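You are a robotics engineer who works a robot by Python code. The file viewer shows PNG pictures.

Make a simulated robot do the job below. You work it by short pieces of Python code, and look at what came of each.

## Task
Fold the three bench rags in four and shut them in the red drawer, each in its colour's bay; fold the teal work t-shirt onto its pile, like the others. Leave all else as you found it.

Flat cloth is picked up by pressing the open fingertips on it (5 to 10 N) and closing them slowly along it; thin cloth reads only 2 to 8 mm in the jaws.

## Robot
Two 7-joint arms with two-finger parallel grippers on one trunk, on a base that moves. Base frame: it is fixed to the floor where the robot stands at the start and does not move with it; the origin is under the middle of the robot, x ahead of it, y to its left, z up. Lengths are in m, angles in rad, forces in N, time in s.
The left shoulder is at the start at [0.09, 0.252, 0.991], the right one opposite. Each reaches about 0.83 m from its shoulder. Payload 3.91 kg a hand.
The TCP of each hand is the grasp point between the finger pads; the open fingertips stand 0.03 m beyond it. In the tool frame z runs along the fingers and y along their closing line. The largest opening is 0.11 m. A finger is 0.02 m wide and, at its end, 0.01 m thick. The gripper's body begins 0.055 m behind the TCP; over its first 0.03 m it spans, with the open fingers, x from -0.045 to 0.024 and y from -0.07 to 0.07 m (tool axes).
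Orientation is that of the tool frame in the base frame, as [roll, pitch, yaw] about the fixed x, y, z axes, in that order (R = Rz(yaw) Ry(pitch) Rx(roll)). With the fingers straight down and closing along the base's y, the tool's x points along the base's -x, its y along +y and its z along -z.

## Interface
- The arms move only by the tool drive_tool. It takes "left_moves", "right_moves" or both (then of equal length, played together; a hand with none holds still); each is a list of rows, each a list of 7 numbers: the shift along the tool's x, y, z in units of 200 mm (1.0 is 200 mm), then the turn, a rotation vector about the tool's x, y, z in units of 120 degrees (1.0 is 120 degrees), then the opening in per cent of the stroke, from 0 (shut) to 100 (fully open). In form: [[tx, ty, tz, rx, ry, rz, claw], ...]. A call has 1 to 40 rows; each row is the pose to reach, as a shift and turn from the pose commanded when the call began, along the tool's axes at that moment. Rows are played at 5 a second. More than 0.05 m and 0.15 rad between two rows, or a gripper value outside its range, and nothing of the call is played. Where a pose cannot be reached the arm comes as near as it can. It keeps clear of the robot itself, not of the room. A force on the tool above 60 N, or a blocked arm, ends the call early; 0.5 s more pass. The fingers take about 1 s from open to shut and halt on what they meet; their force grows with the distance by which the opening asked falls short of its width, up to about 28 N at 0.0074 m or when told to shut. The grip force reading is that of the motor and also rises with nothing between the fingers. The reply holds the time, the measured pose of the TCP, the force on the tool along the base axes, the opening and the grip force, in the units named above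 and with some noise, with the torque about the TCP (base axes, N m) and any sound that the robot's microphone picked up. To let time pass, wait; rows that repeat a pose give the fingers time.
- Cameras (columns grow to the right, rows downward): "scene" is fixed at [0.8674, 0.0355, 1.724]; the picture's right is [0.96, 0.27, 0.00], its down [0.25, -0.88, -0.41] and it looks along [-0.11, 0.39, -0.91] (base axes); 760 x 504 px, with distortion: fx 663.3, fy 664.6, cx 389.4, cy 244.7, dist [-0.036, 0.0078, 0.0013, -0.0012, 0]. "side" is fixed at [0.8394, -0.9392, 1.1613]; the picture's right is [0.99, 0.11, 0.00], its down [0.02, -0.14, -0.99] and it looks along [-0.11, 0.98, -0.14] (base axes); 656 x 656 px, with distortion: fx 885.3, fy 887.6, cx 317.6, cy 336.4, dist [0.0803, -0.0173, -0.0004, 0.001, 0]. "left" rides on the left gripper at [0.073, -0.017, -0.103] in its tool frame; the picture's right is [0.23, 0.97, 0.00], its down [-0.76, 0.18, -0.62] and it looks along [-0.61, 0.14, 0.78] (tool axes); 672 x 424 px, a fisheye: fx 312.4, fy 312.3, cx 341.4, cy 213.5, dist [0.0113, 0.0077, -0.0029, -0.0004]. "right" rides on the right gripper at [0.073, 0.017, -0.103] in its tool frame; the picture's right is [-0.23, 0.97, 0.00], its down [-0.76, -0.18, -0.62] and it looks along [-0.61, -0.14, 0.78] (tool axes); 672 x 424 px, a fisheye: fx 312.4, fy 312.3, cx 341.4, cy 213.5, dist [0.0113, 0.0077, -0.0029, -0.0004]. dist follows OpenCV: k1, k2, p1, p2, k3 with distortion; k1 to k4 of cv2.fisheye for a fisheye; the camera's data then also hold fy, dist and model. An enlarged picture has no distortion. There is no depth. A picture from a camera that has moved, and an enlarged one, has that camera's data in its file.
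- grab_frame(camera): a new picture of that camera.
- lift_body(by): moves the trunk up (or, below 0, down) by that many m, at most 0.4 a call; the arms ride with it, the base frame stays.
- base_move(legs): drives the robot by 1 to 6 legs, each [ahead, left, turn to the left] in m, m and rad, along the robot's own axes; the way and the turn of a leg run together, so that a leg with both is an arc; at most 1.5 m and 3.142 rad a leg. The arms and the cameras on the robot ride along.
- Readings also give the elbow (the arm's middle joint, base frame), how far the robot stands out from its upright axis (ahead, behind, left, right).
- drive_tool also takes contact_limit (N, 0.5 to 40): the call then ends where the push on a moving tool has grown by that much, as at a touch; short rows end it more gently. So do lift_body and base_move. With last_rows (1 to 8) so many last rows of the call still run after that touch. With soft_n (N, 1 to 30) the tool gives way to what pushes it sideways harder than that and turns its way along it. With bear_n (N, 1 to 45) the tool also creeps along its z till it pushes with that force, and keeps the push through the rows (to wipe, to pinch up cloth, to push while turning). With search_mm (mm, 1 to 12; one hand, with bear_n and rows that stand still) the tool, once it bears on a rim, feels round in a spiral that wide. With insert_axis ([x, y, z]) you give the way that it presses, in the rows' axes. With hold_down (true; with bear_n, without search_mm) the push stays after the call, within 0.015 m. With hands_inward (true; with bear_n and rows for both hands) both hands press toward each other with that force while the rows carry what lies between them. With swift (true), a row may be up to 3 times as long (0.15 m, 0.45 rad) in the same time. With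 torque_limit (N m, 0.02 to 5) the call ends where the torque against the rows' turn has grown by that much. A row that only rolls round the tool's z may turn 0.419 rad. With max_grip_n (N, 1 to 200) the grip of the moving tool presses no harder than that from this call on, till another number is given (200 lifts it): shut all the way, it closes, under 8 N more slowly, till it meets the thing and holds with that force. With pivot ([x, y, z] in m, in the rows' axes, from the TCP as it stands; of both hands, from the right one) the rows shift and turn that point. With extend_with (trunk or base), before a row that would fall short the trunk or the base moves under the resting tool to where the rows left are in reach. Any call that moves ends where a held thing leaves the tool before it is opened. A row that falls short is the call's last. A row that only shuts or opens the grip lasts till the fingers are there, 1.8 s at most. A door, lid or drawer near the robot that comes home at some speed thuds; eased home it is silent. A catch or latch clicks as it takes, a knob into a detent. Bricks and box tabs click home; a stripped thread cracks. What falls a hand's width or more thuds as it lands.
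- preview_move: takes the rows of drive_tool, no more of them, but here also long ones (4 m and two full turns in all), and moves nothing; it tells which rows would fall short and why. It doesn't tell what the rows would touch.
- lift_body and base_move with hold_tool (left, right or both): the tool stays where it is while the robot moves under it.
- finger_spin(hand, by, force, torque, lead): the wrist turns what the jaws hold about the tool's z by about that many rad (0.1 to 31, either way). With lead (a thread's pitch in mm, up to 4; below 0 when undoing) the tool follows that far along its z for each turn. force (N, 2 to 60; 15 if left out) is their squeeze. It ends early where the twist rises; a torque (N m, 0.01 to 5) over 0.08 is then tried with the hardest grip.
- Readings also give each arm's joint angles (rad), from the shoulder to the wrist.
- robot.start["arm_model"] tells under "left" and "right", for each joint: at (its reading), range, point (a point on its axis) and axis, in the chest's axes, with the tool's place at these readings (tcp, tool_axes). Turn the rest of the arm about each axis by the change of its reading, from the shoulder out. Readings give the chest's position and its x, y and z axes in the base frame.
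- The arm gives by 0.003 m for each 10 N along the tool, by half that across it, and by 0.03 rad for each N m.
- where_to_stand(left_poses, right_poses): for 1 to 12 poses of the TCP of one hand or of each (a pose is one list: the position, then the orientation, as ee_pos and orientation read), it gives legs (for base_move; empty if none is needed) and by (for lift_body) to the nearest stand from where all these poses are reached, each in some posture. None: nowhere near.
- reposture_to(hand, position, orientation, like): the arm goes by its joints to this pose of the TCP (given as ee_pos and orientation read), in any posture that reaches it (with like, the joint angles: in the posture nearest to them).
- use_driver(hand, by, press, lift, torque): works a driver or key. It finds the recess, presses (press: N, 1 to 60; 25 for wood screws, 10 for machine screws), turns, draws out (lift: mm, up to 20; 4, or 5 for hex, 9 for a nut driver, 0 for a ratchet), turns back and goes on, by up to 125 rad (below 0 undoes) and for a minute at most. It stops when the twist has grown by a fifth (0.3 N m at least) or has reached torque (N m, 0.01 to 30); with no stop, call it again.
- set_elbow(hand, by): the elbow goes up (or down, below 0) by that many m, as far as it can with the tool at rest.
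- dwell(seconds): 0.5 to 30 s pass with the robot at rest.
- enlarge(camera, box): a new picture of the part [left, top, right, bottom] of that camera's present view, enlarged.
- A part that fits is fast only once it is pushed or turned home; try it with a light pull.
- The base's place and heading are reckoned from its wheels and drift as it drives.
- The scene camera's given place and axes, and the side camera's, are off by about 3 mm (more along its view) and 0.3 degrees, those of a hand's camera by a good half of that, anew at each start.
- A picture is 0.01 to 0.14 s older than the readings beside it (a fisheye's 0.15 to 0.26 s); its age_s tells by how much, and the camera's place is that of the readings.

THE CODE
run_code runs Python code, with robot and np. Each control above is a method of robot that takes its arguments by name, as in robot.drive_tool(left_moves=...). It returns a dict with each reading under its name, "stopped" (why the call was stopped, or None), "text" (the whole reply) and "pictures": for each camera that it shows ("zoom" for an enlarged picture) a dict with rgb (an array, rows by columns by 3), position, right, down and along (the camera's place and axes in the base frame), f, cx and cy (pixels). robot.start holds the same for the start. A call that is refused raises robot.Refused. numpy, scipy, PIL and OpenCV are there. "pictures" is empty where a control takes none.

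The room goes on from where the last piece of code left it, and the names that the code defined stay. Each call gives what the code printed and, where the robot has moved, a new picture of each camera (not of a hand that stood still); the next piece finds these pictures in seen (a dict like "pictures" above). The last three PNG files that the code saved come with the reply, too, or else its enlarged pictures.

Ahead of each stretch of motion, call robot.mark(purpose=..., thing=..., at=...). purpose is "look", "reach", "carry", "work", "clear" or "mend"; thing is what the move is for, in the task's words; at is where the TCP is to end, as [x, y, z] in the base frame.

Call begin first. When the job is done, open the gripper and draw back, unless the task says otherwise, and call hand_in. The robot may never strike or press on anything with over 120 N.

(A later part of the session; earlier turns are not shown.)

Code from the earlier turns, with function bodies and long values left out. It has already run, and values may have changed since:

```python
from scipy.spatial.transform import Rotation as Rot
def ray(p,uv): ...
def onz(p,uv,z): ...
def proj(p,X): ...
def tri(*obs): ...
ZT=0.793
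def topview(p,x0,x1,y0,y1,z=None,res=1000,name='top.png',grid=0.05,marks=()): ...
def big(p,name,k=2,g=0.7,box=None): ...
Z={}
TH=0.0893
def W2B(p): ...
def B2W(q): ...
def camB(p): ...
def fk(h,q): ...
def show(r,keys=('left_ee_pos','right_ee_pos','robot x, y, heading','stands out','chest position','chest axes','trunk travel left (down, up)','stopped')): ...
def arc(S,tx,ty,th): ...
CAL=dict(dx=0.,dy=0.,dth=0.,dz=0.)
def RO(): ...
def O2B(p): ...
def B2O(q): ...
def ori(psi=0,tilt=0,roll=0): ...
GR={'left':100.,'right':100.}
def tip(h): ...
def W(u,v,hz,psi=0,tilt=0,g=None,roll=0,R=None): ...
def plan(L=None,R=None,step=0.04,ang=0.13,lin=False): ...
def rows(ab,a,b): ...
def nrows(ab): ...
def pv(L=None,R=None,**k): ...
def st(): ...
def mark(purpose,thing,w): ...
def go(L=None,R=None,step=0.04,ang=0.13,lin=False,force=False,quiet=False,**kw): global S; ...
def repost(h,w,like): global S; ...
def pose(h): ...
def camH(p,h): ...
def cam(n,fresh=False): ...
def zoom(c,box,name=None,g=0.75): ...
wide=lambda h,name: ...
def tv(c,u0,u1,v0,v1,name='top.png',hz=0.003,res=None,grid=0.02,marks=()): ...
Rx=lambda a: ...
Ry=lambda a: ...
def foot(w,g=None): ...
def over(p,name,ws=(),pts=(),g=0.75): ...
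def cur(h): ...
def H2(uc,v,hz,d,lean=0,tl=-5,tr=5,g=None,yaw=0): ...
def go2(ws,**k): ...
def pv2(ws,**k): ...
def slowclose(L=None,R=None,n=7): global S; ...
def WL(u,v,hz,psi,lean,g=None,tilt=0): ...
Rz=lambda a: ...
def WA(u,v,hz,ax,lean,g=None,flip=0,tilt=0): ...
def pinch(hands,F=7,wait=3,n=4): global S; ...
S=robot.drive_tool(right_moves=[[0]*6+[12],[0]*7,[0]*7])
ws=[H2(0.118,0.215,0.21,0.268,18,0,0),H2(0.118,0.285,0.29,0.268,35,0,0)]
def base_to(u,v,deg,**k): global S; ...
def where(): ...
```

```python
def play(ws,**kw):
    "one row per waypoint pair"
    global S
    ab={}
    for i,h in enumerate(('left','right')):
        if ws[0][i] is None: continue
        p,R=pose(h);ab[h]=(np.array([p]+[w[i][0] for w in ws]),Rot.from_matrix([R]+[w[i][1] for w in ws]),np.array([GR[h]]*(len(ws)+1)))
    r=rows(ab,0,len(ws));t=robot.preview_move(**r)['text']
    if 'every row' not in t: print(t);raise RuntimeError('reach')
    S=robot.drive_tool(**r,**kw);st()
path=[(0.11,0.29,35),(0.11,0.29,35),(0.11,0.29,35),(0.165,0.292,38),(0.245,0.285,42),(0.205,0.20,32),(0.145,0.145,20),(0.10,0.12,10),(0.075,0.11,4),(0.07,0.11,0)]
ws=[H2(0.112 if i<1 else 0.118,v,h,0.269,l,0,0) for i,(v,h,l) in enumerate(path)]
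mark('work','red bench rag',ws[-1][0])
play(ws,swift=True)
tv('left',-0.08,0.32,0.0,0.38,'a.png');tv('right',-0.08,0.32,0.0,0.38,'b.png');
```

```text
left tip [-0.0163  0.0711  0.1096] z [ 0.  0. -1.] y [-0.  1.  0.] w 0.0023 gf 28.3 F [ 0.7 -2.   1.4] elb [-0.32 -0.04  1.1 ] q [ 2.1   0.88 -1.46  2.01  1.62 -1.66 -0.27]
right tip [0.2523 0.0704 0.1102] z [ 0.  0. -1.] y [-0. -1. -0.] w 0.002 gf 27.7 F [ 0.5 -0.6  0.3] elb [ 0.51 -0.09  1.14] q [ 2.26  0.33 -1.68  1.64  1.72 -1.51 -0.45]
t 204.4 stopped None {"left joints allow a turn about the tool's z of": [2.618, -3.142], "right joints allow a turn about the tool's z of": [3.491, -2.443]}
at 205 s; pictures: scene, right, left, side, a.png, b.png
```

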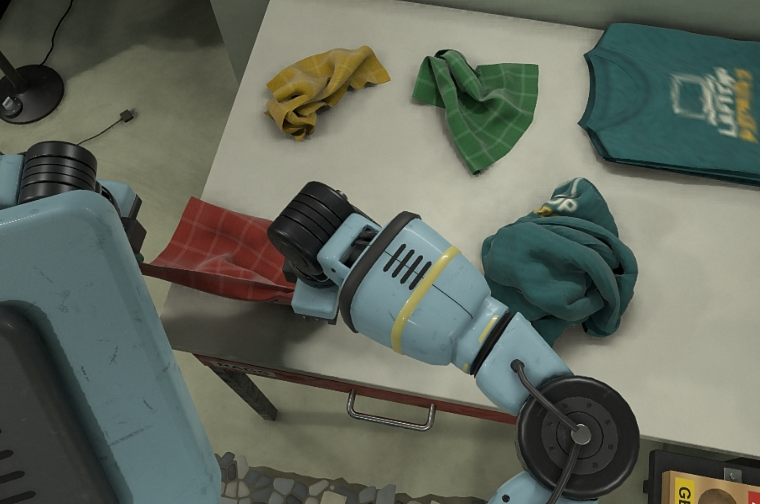

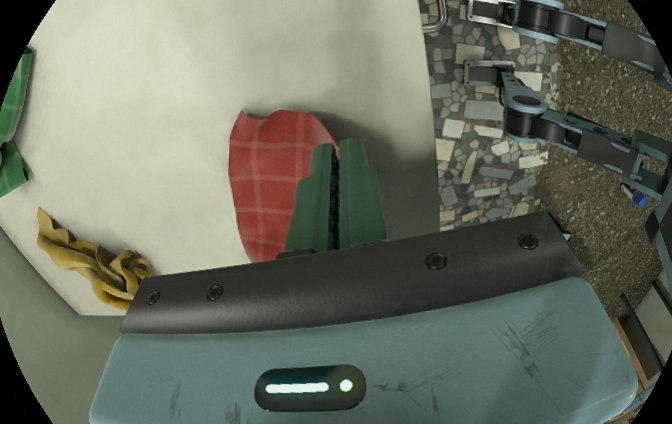

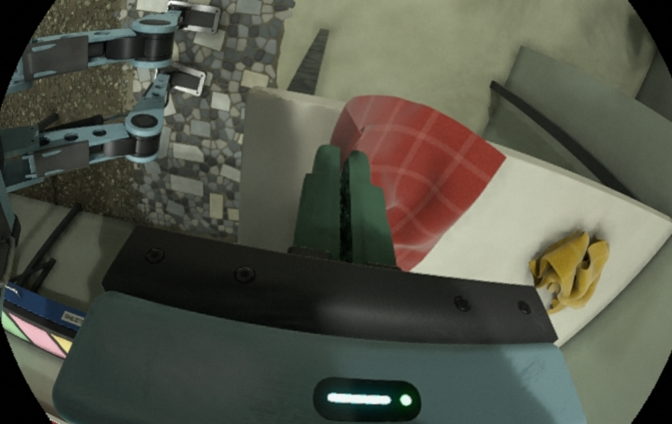

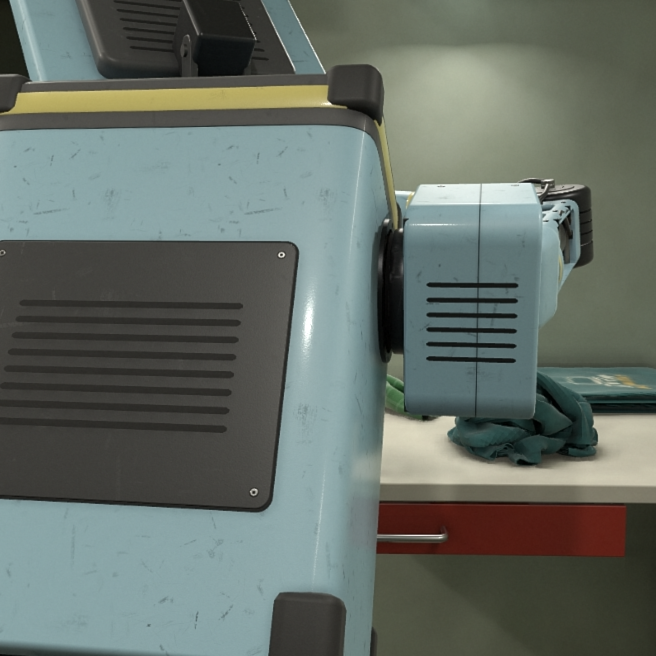

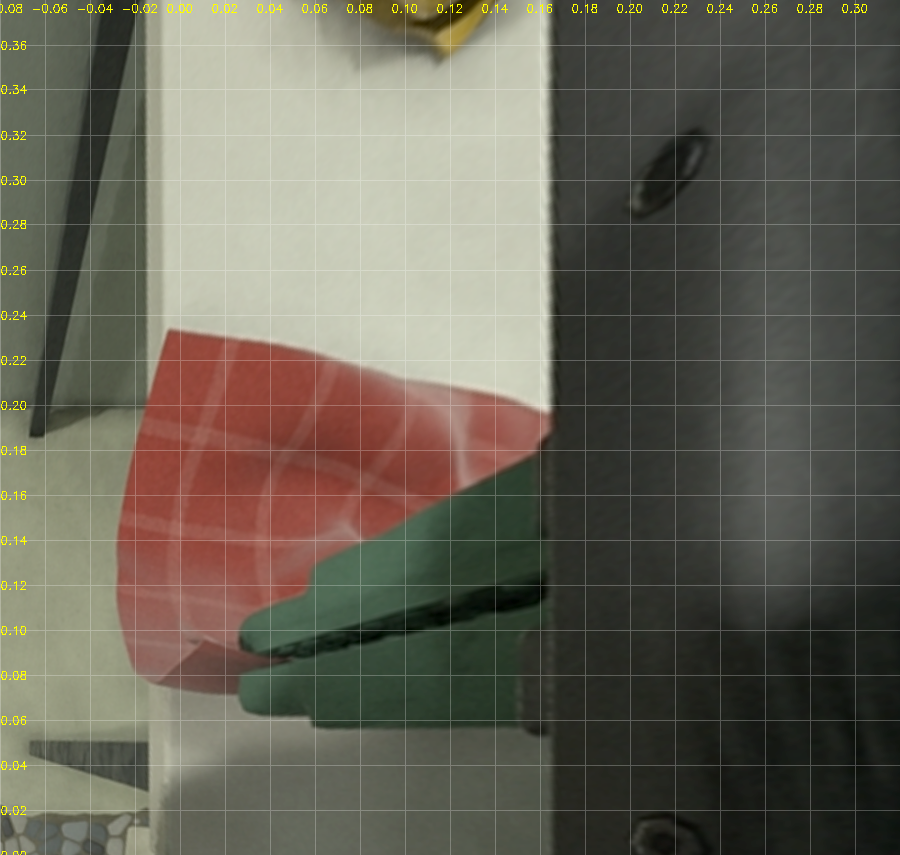

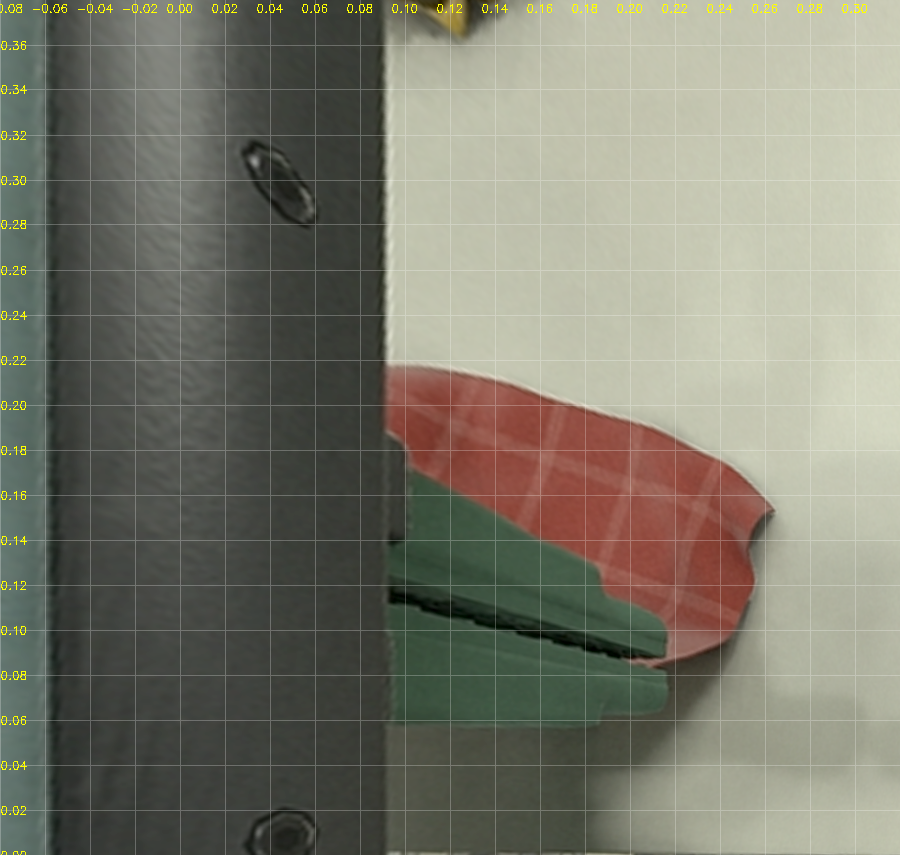

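```python
zoom('scene',[130,180,350,340],'a');zoom('right',[210,80,400,270],'b');zoom('side',[0,300,330,560],None);
```

```text
at 205 s; pictures: a.png, b.png
```

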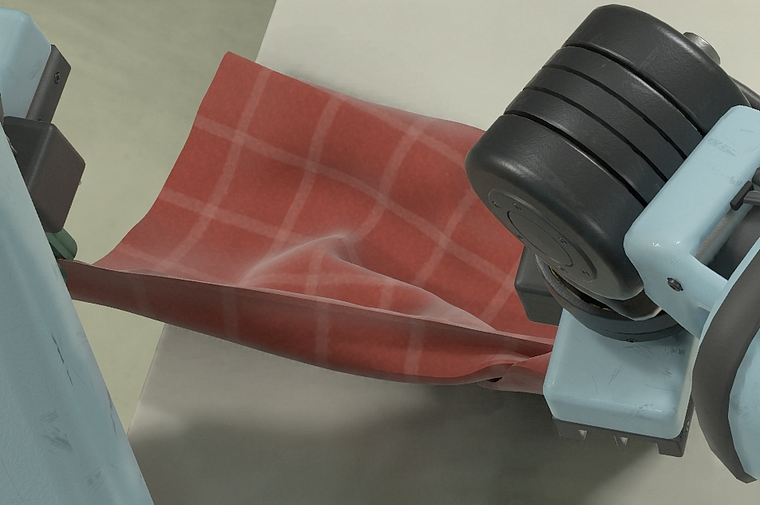

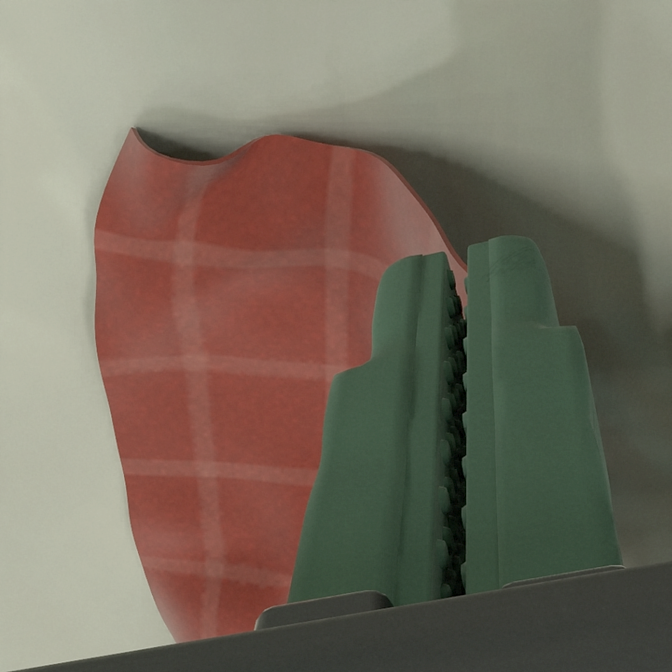

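```python
for tr in(-30,-40,-50):
    print(tr,pv2([H2(0.125,0.12,0.2,0.266,20,5,tr/2),H2(0.135,0.16,0.29,0.262,38,10,tr)])[1][:200])
```

```text
-30 every row is in reach
-40 every row is in reach
-50 every row is in reach
at 205 s; pictures: scene, side
```

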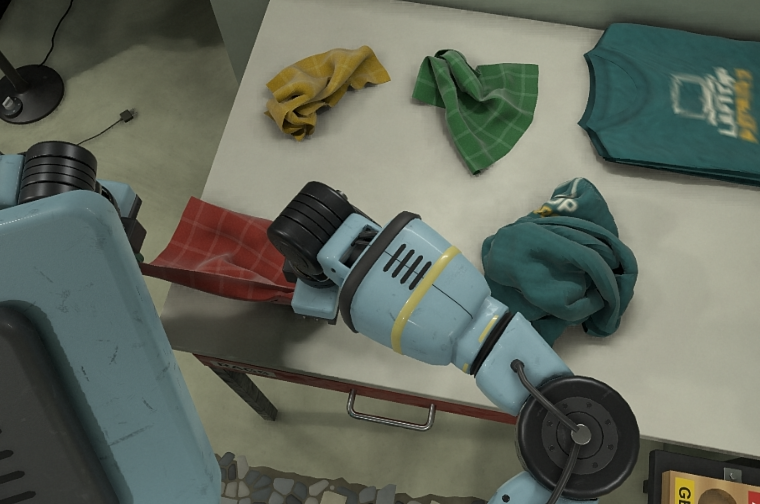

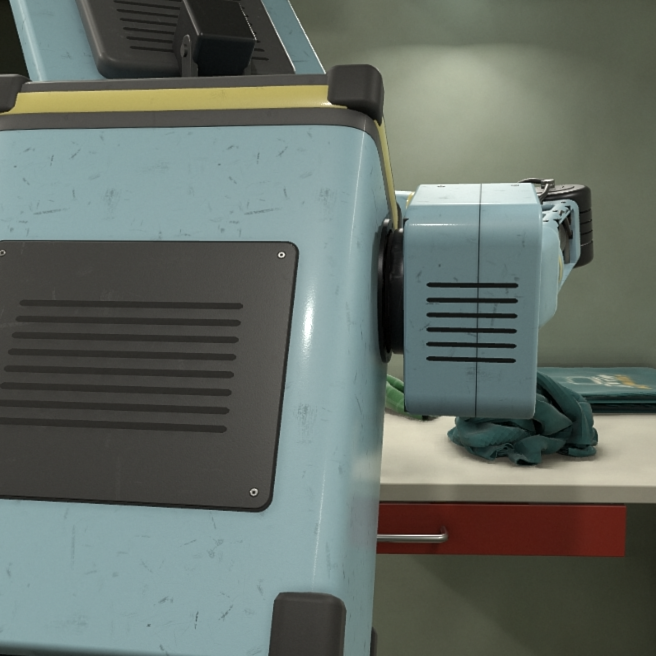

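```python
ws=[H2(0.125,0.11,0.2,0.266,20,0,-22),H2(0.135,0.14,0.29,0.262,38,5,-45)]
mark('mend','red bench rag',ws[-1][1])
go2(ws,step=0.035)
zoom('left',[100,10,440,280],'a');zoom('right',[240,10,580,280],'b');zoom('scene',[90,120,350,320],'c');
```

```text
left tip [0.005  0.1398 0.2897] z [ 0.09  0.61 -0.79] y [0.01 0.79 0.61] w 0.0023 gf 28.0 F [ 1.6 -2.8  2.3] elb [-0.31 -0.05  1.16] q [ 2.37  0.87 -1.33  2.1   1.32 -1.66 -0.26]
right tip [0.2662 0.1404 0.2895] z [ 0.71  0.43 -0.56] y [-0.   -0.79 -0.61] w 0.002 gf 28.0 F [ 0.6 -0.5  0.6] elb [ 0.37 -0.1   1.26] q [ 2.65 -0.07 -1.88  1.4   1.37 -1.92 -0.21]
t 206.6 stopped None {"left joints allow a turn about the tool's z of": [2.793, -2.443], "right joints allow a turn about the tool's z of": [3.142, -2.793]}
at 209 s; pictures: scene, right, left, side, a.png, b.png, c.png
```

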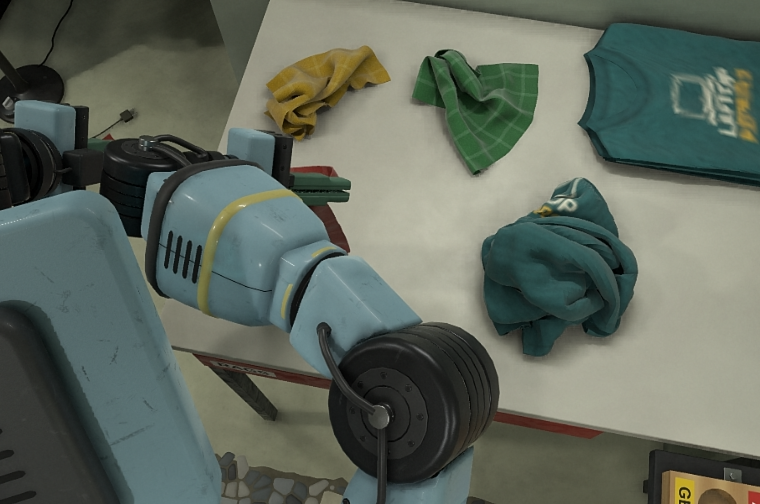

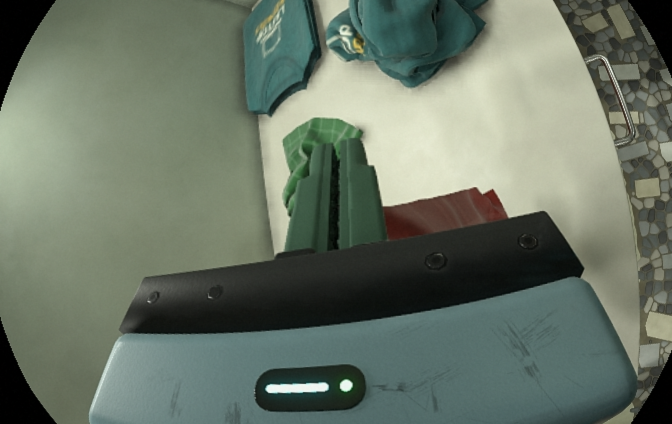

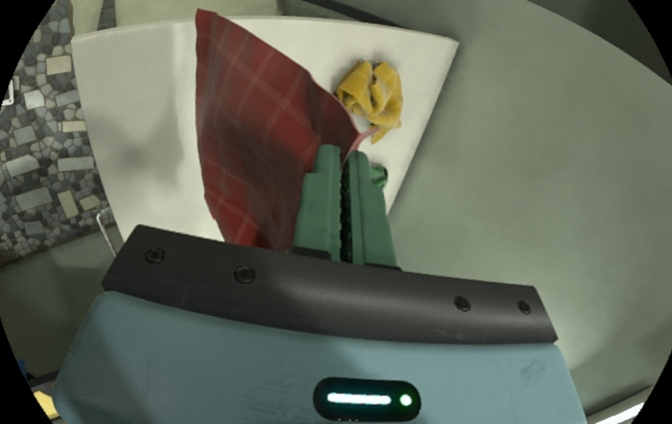

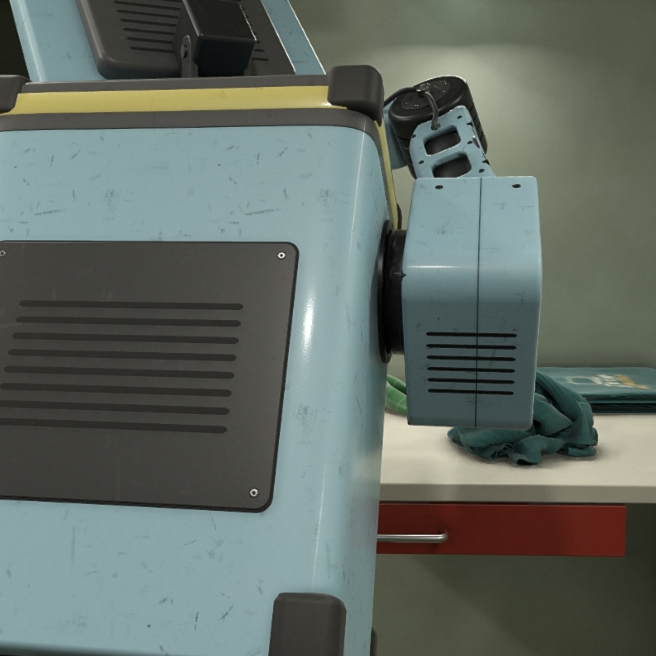

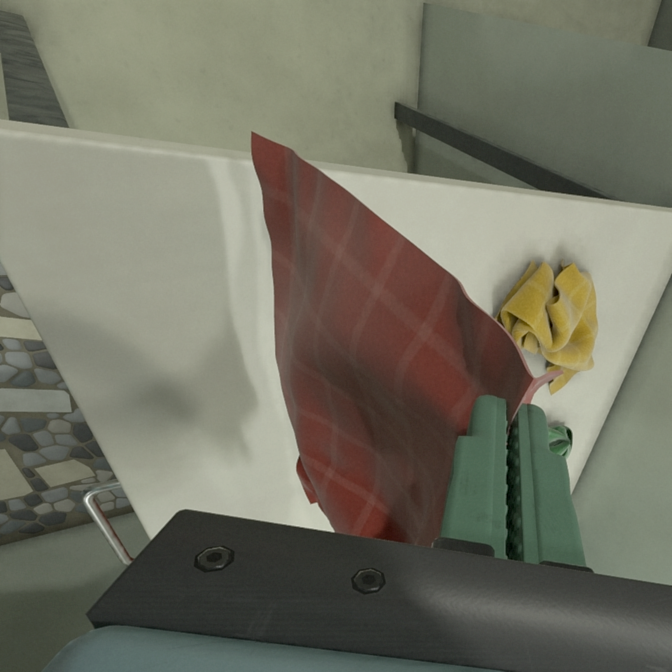

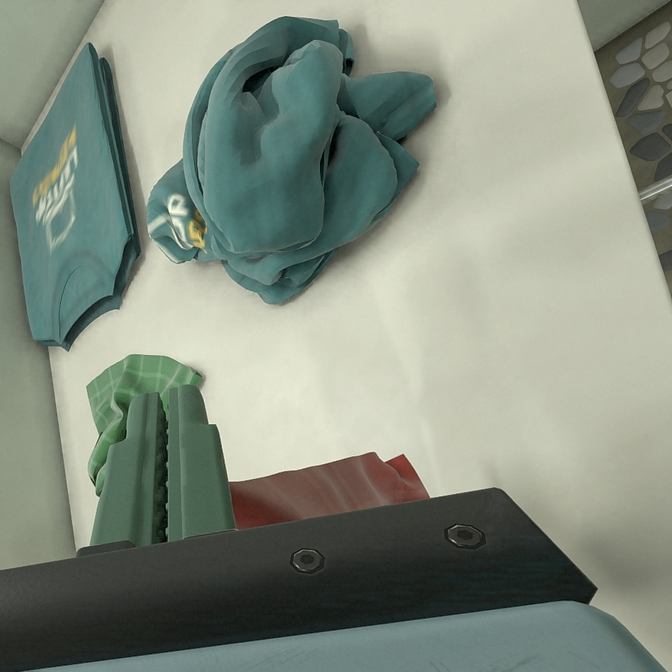

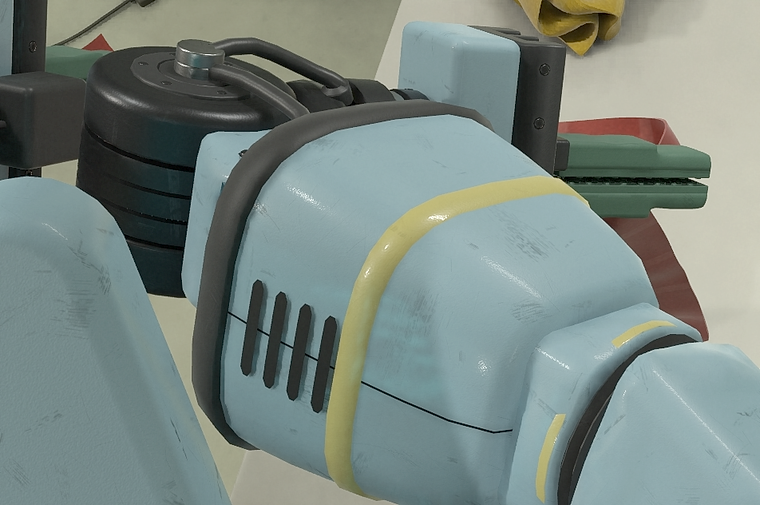

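```python
print(tri((Z['a'],(312,503)),(Z['b'],(404,454))))
d=ray(Z['a'],(252,131))[0];o=Z['a']['position']
for v in(0.13,0.14,0.15): print(o+d*(v-o[1])/d[1]-[0,0,ZT])
d=ray(Z['b'],(404,454))[0];o=Z['b']['position']
for v in(0.11,0.13,0.15): print(o+d*(v-o[1])/d[1]-[0,0,ZT])
```

```text
(array([0.2593, 0.1347, 0.8578]), [0.0045, 0.0045])
[-0.0269  0.13    0.0386]
[-0.0203  0.14   -0.0039]
[-0.0137  0.15   -0.0463]
[0.2494 0.11   0.1609]
[0.2563 0.13   0.0956]
[0.2633 0.15   0.0302]
at 209 s; pictures: none, as the robot has not moved
```

```python
path=[(0.13,0.29,38,0.128),(0.125,0.29,38,0.122),(0.125,0.29,38,0.12),(0.175,0.292,40,.12),(0.25,0.28,44,.12),(0.21,0.195,34,.12),(0.15,0.14,22,.12),(0.105,0.118,12,.12),(0.082,0.11,6,.12),(0.075,0.11,4,.12)]
ws=[H2(uc,v,h,0.266,l,5,-43) for v,h,l,uc in path]
mark('work','red bench rag',ws[-1][0])
play(ws,swift=True)
tv('left',-0.08,0.32,0.0,0.38,'a.png');tv('right',-0.08,0.32,0.0,0.38,'b.png');zoom('scene',[130,180,400,340],'c');
```

```text
right hand would fall short: row 5 (row 5: the arm would meet the robot's body; short by 0.05 m and 0.052 rad; another posture of the arm reaches the last pose; with extend_with the robot looks for a place from which the rows are in reach)
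Traceback (most recent call last):
  File "code80", line 5, in <module>
    play(ws,swift=True)
    ~~~~^^^^^^^^^^^^^^^
  File "code75", line 10, in play
    if 'every row' not in t: print(t);raise RuntimeError('reach')
                                      ^^^^^^^^^^^^^^^^^^^^^^^^^^^
RuntimeError: reach
at 209 s; pictures: scene, side
```

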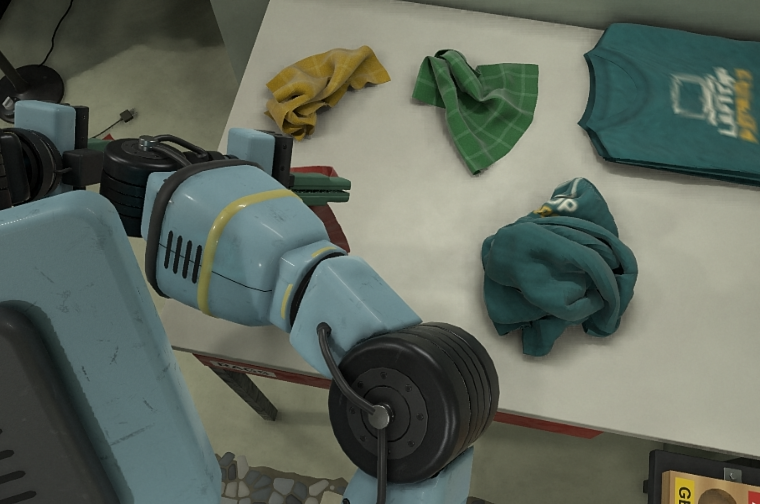

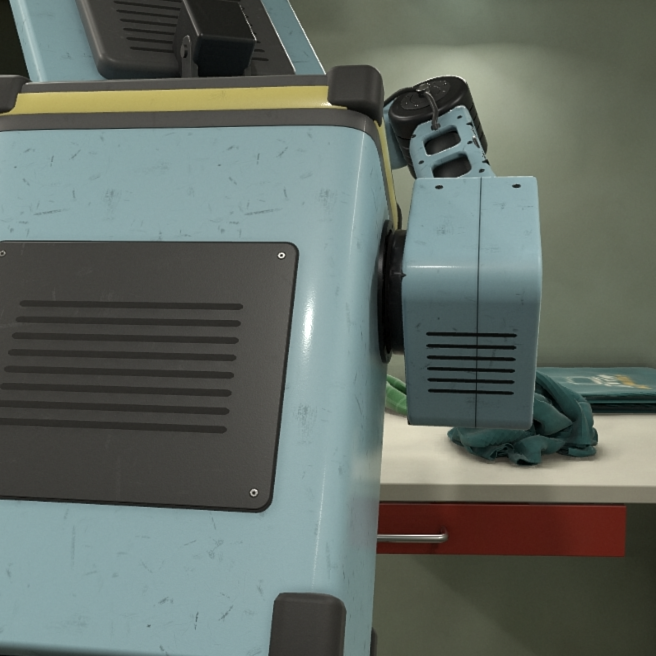

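```python
path=[(0.125,0.29,38,0.128,-42),(0.115,0.29,38,0.122,-40),(0.115,0.29,38,0.12,-38),(0.165,0.292,42,.12,-33),(0.24,0.28,47,.12,-26),(0.20,0.195,36,.12,-29),(0.145,0.14,24,.12,-33),(0.10,0.118,14,.12,-35),(0.08,0.11,8,.12,-35),(0.075,0.11,6,.12,-35)]
ws=[H2(uc,v,h,0.266,l,5,t) for v,h,l,uc,t in path]
mark('work','red bench rag',ws[-1][0])
play(ws,swift=True)
tv('left',-0.08,0.32,0.0,0.38,'a.png');tv('right',-0.08,0.32,0.0,0.38,'b.png');zoom('scene',[130,180,400,340],'c');
```

```text
left tip [-0.013  0.075  0.11 ] z [ 0.09  0.11 -0.99] y [-0.    0.99  0.11] w 0.0023 gf 28.0 F [ 0.8 -2.3  1.7] elb [-0.33 -0.05  1.09] q [ 2.09  0.95 -1.45  2.09  1.54 -1.56 -0.26]
right tip [0.2539 0.075  0.1096] z [ 0.57  0.09 -0.81] y [ 0.   -0.99 -0.11] w 0.002 gf 27.7 F [ 0.5 -0.4  0.9] elb [ 0.39 -0.07  1.18] q [ 2.42 -0.05 -1.97  1.47  1.66 -1.76 -0.3 ]
t 211.6 stopped None {"left joints allow a turn about the tool's z of": [2.618, -3.142], "right joints allow a turn about the tool's z of": [3.316, -2.618]}
at 212 s; pictures: scene, right, left, side, a.png, b.png, c.png
```

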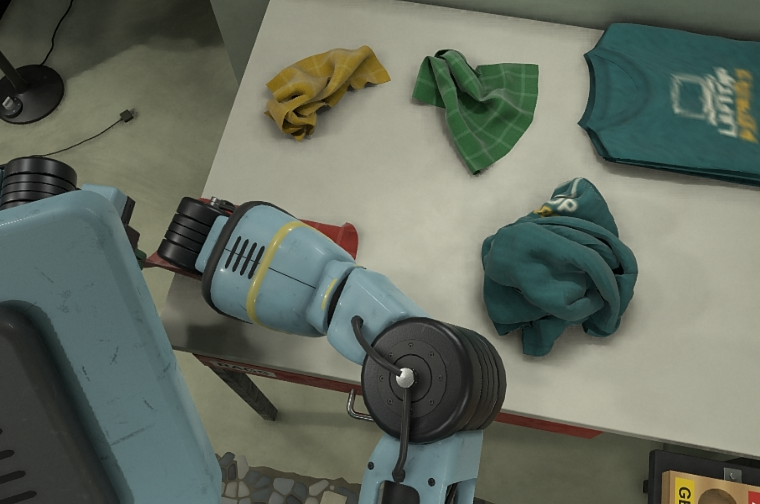

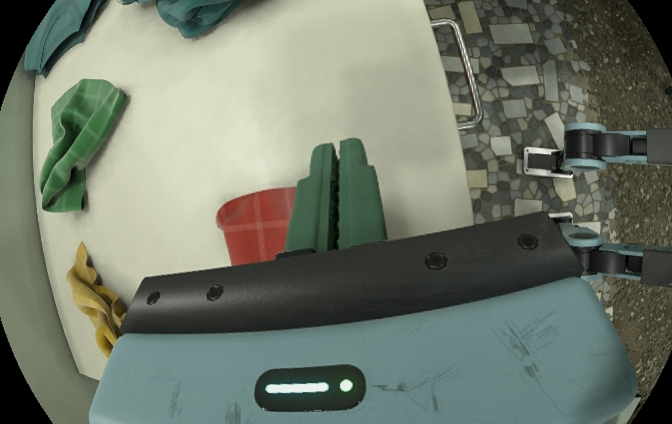

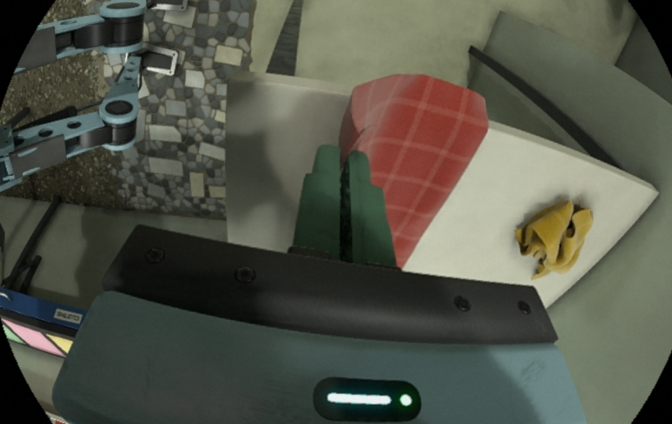

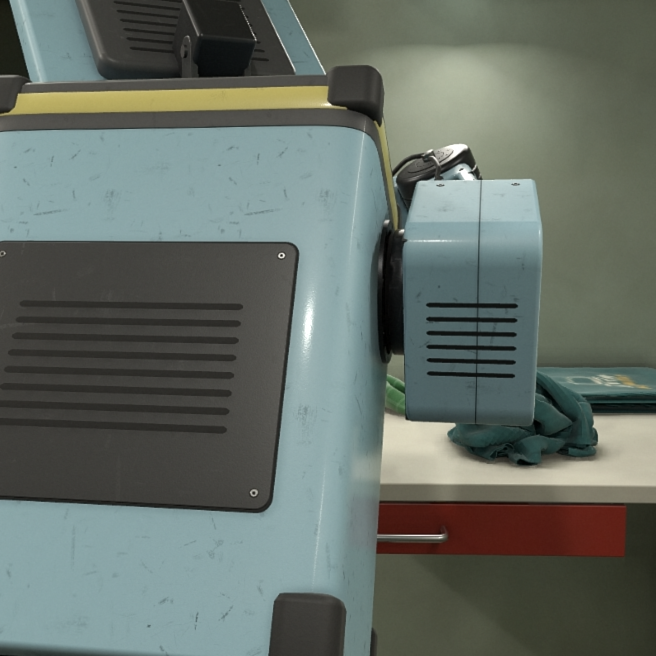

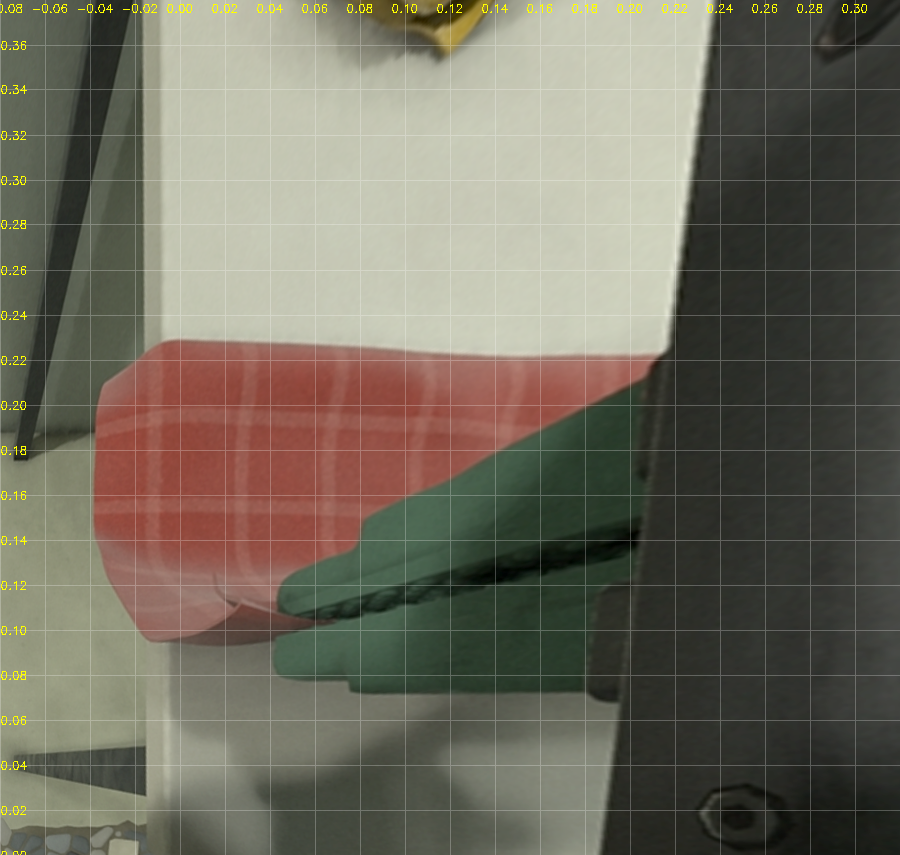

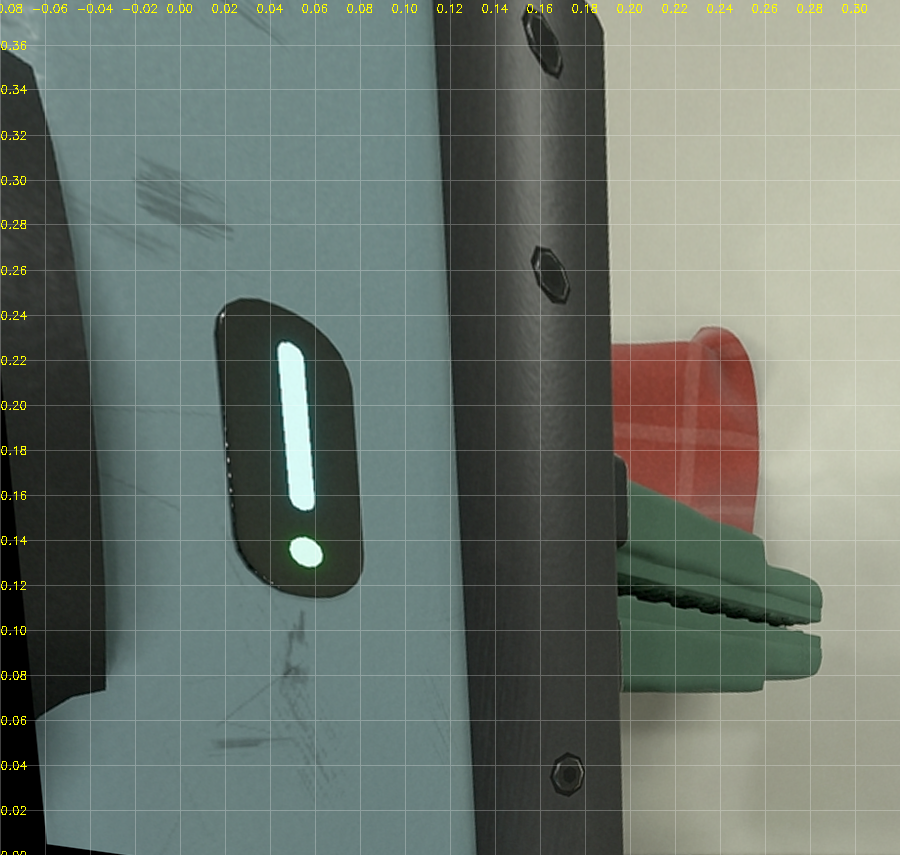

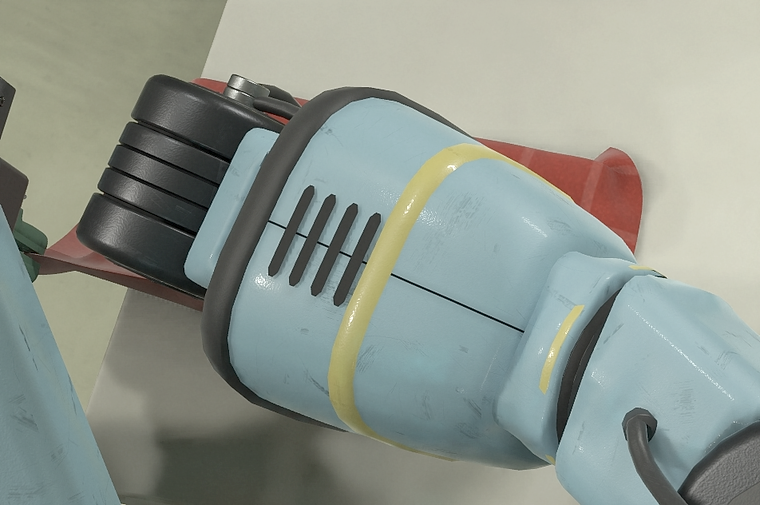

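```python
zoom('left',[400,60,520,200],'a');zoom('right',[200,170,300,270],'b');zoom('scene',[300,205,370,265],'c');
```

```text
at 212 s; pictures: a.png, b.png, c.png
```

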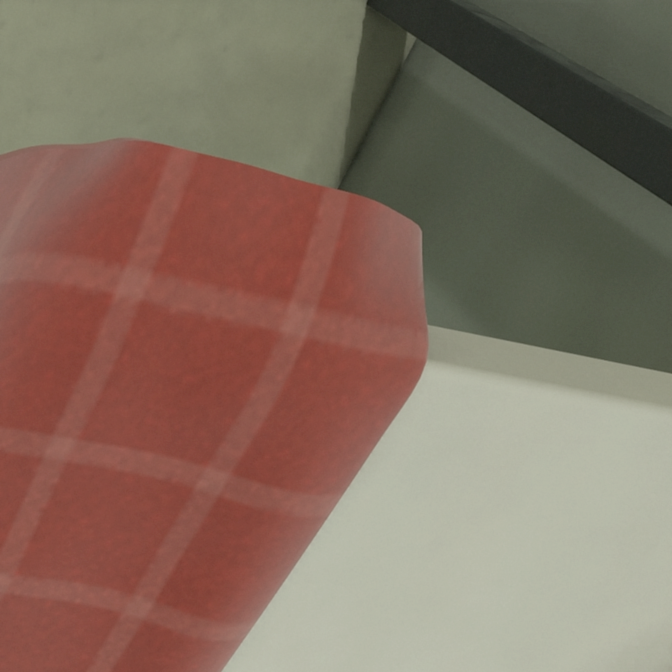

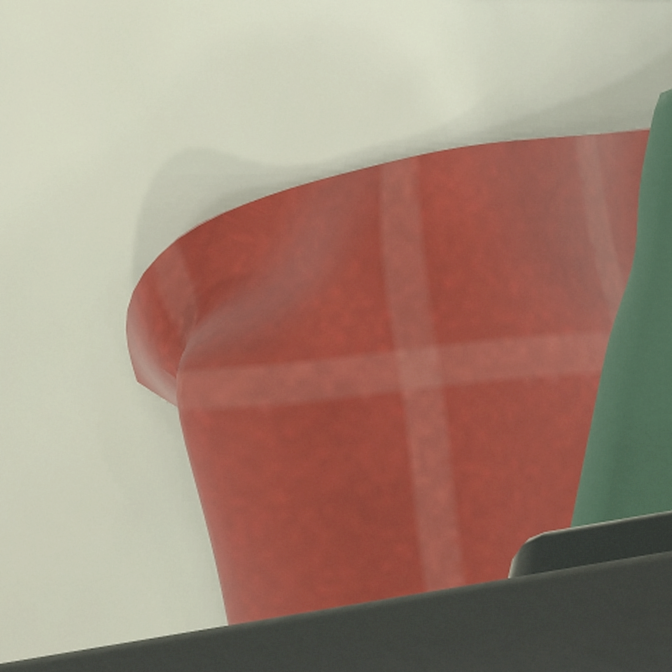

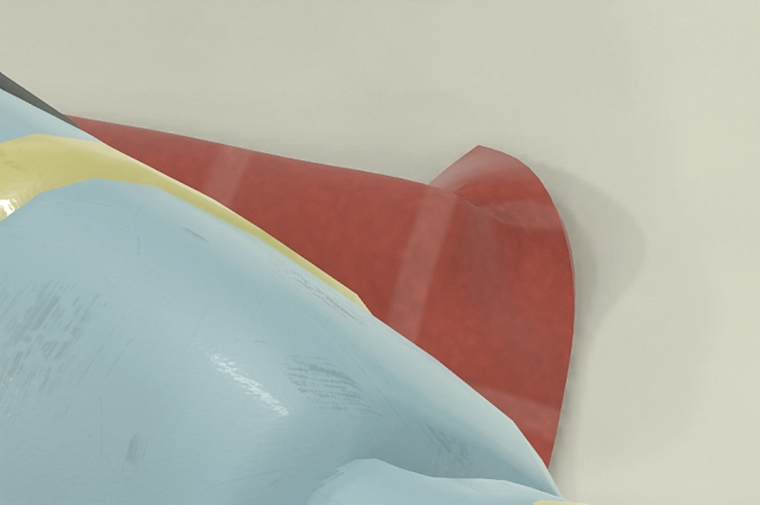

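```python
st()
from PIL import Image
for c in ['scene','side']:
    r=robot.grab_frame(camera=c)
    Image.fromarray(r['pictures'][c]['rgb']).save(c+'.png')
```

```text
<lambda> (h, name)
left tip [-0.013  0.075  0.11 ] z [ 0.09  0.11 -0.99] y [-0.    0.99  0.11] w 0.0023 gf 28.0 F [ 0.8 -2.3  1.7] elb [-0.33 -0.05  1.09] q [ 2.09  0.95 -1.45  2.09  1.54 -1.56 -0.26]
right tip [0.2539 0.075  0.1096] z [ 0.57  0.09 -0.81] y [ 0.   -0.99 -0.11] w 0.002 gf 27.7 F [ 0.5 -0.4  0.9] elb [ 0.39 -0.07  1.18] q [ 2.42 -0.05 -1.97  1.47  1.66 -1.76 -0.3 ]
t 211.6 stopped None {"left joints allow a turn about the tool's z of": [2.618, -3.142], "right joints allow a turn about the tool's z of": [3.316, -2.618]}
at 212 s; pictures: scene.png, side.png
```

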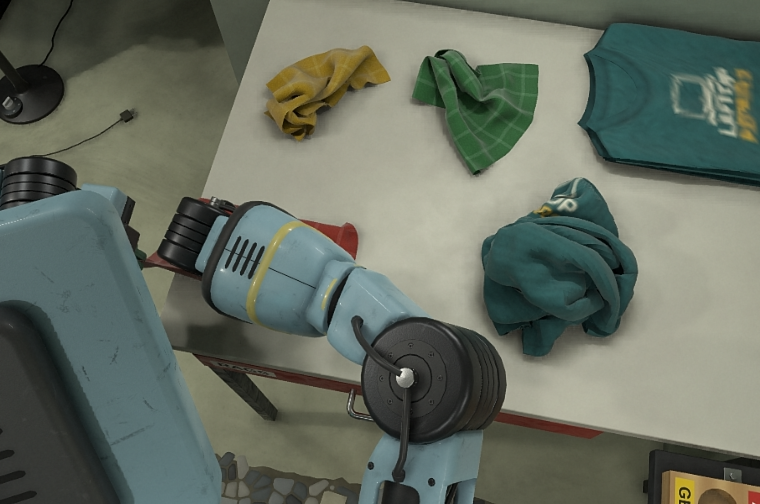

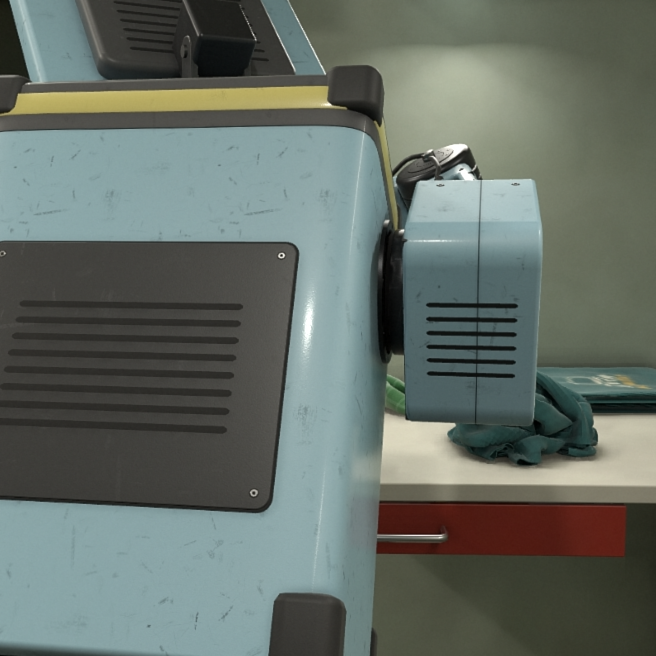

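```python
for c in ['left','right']:
    r=robot.grab_frame(camera=c)
    Image.fromarray(r['pictures'][c]['rgb']).resize((1344,848)).save(c+'.png')
print(where())
```

```text
[ 0.119 -0.425 -9.918]
at 212 s; pictures: left.png, right.png
```

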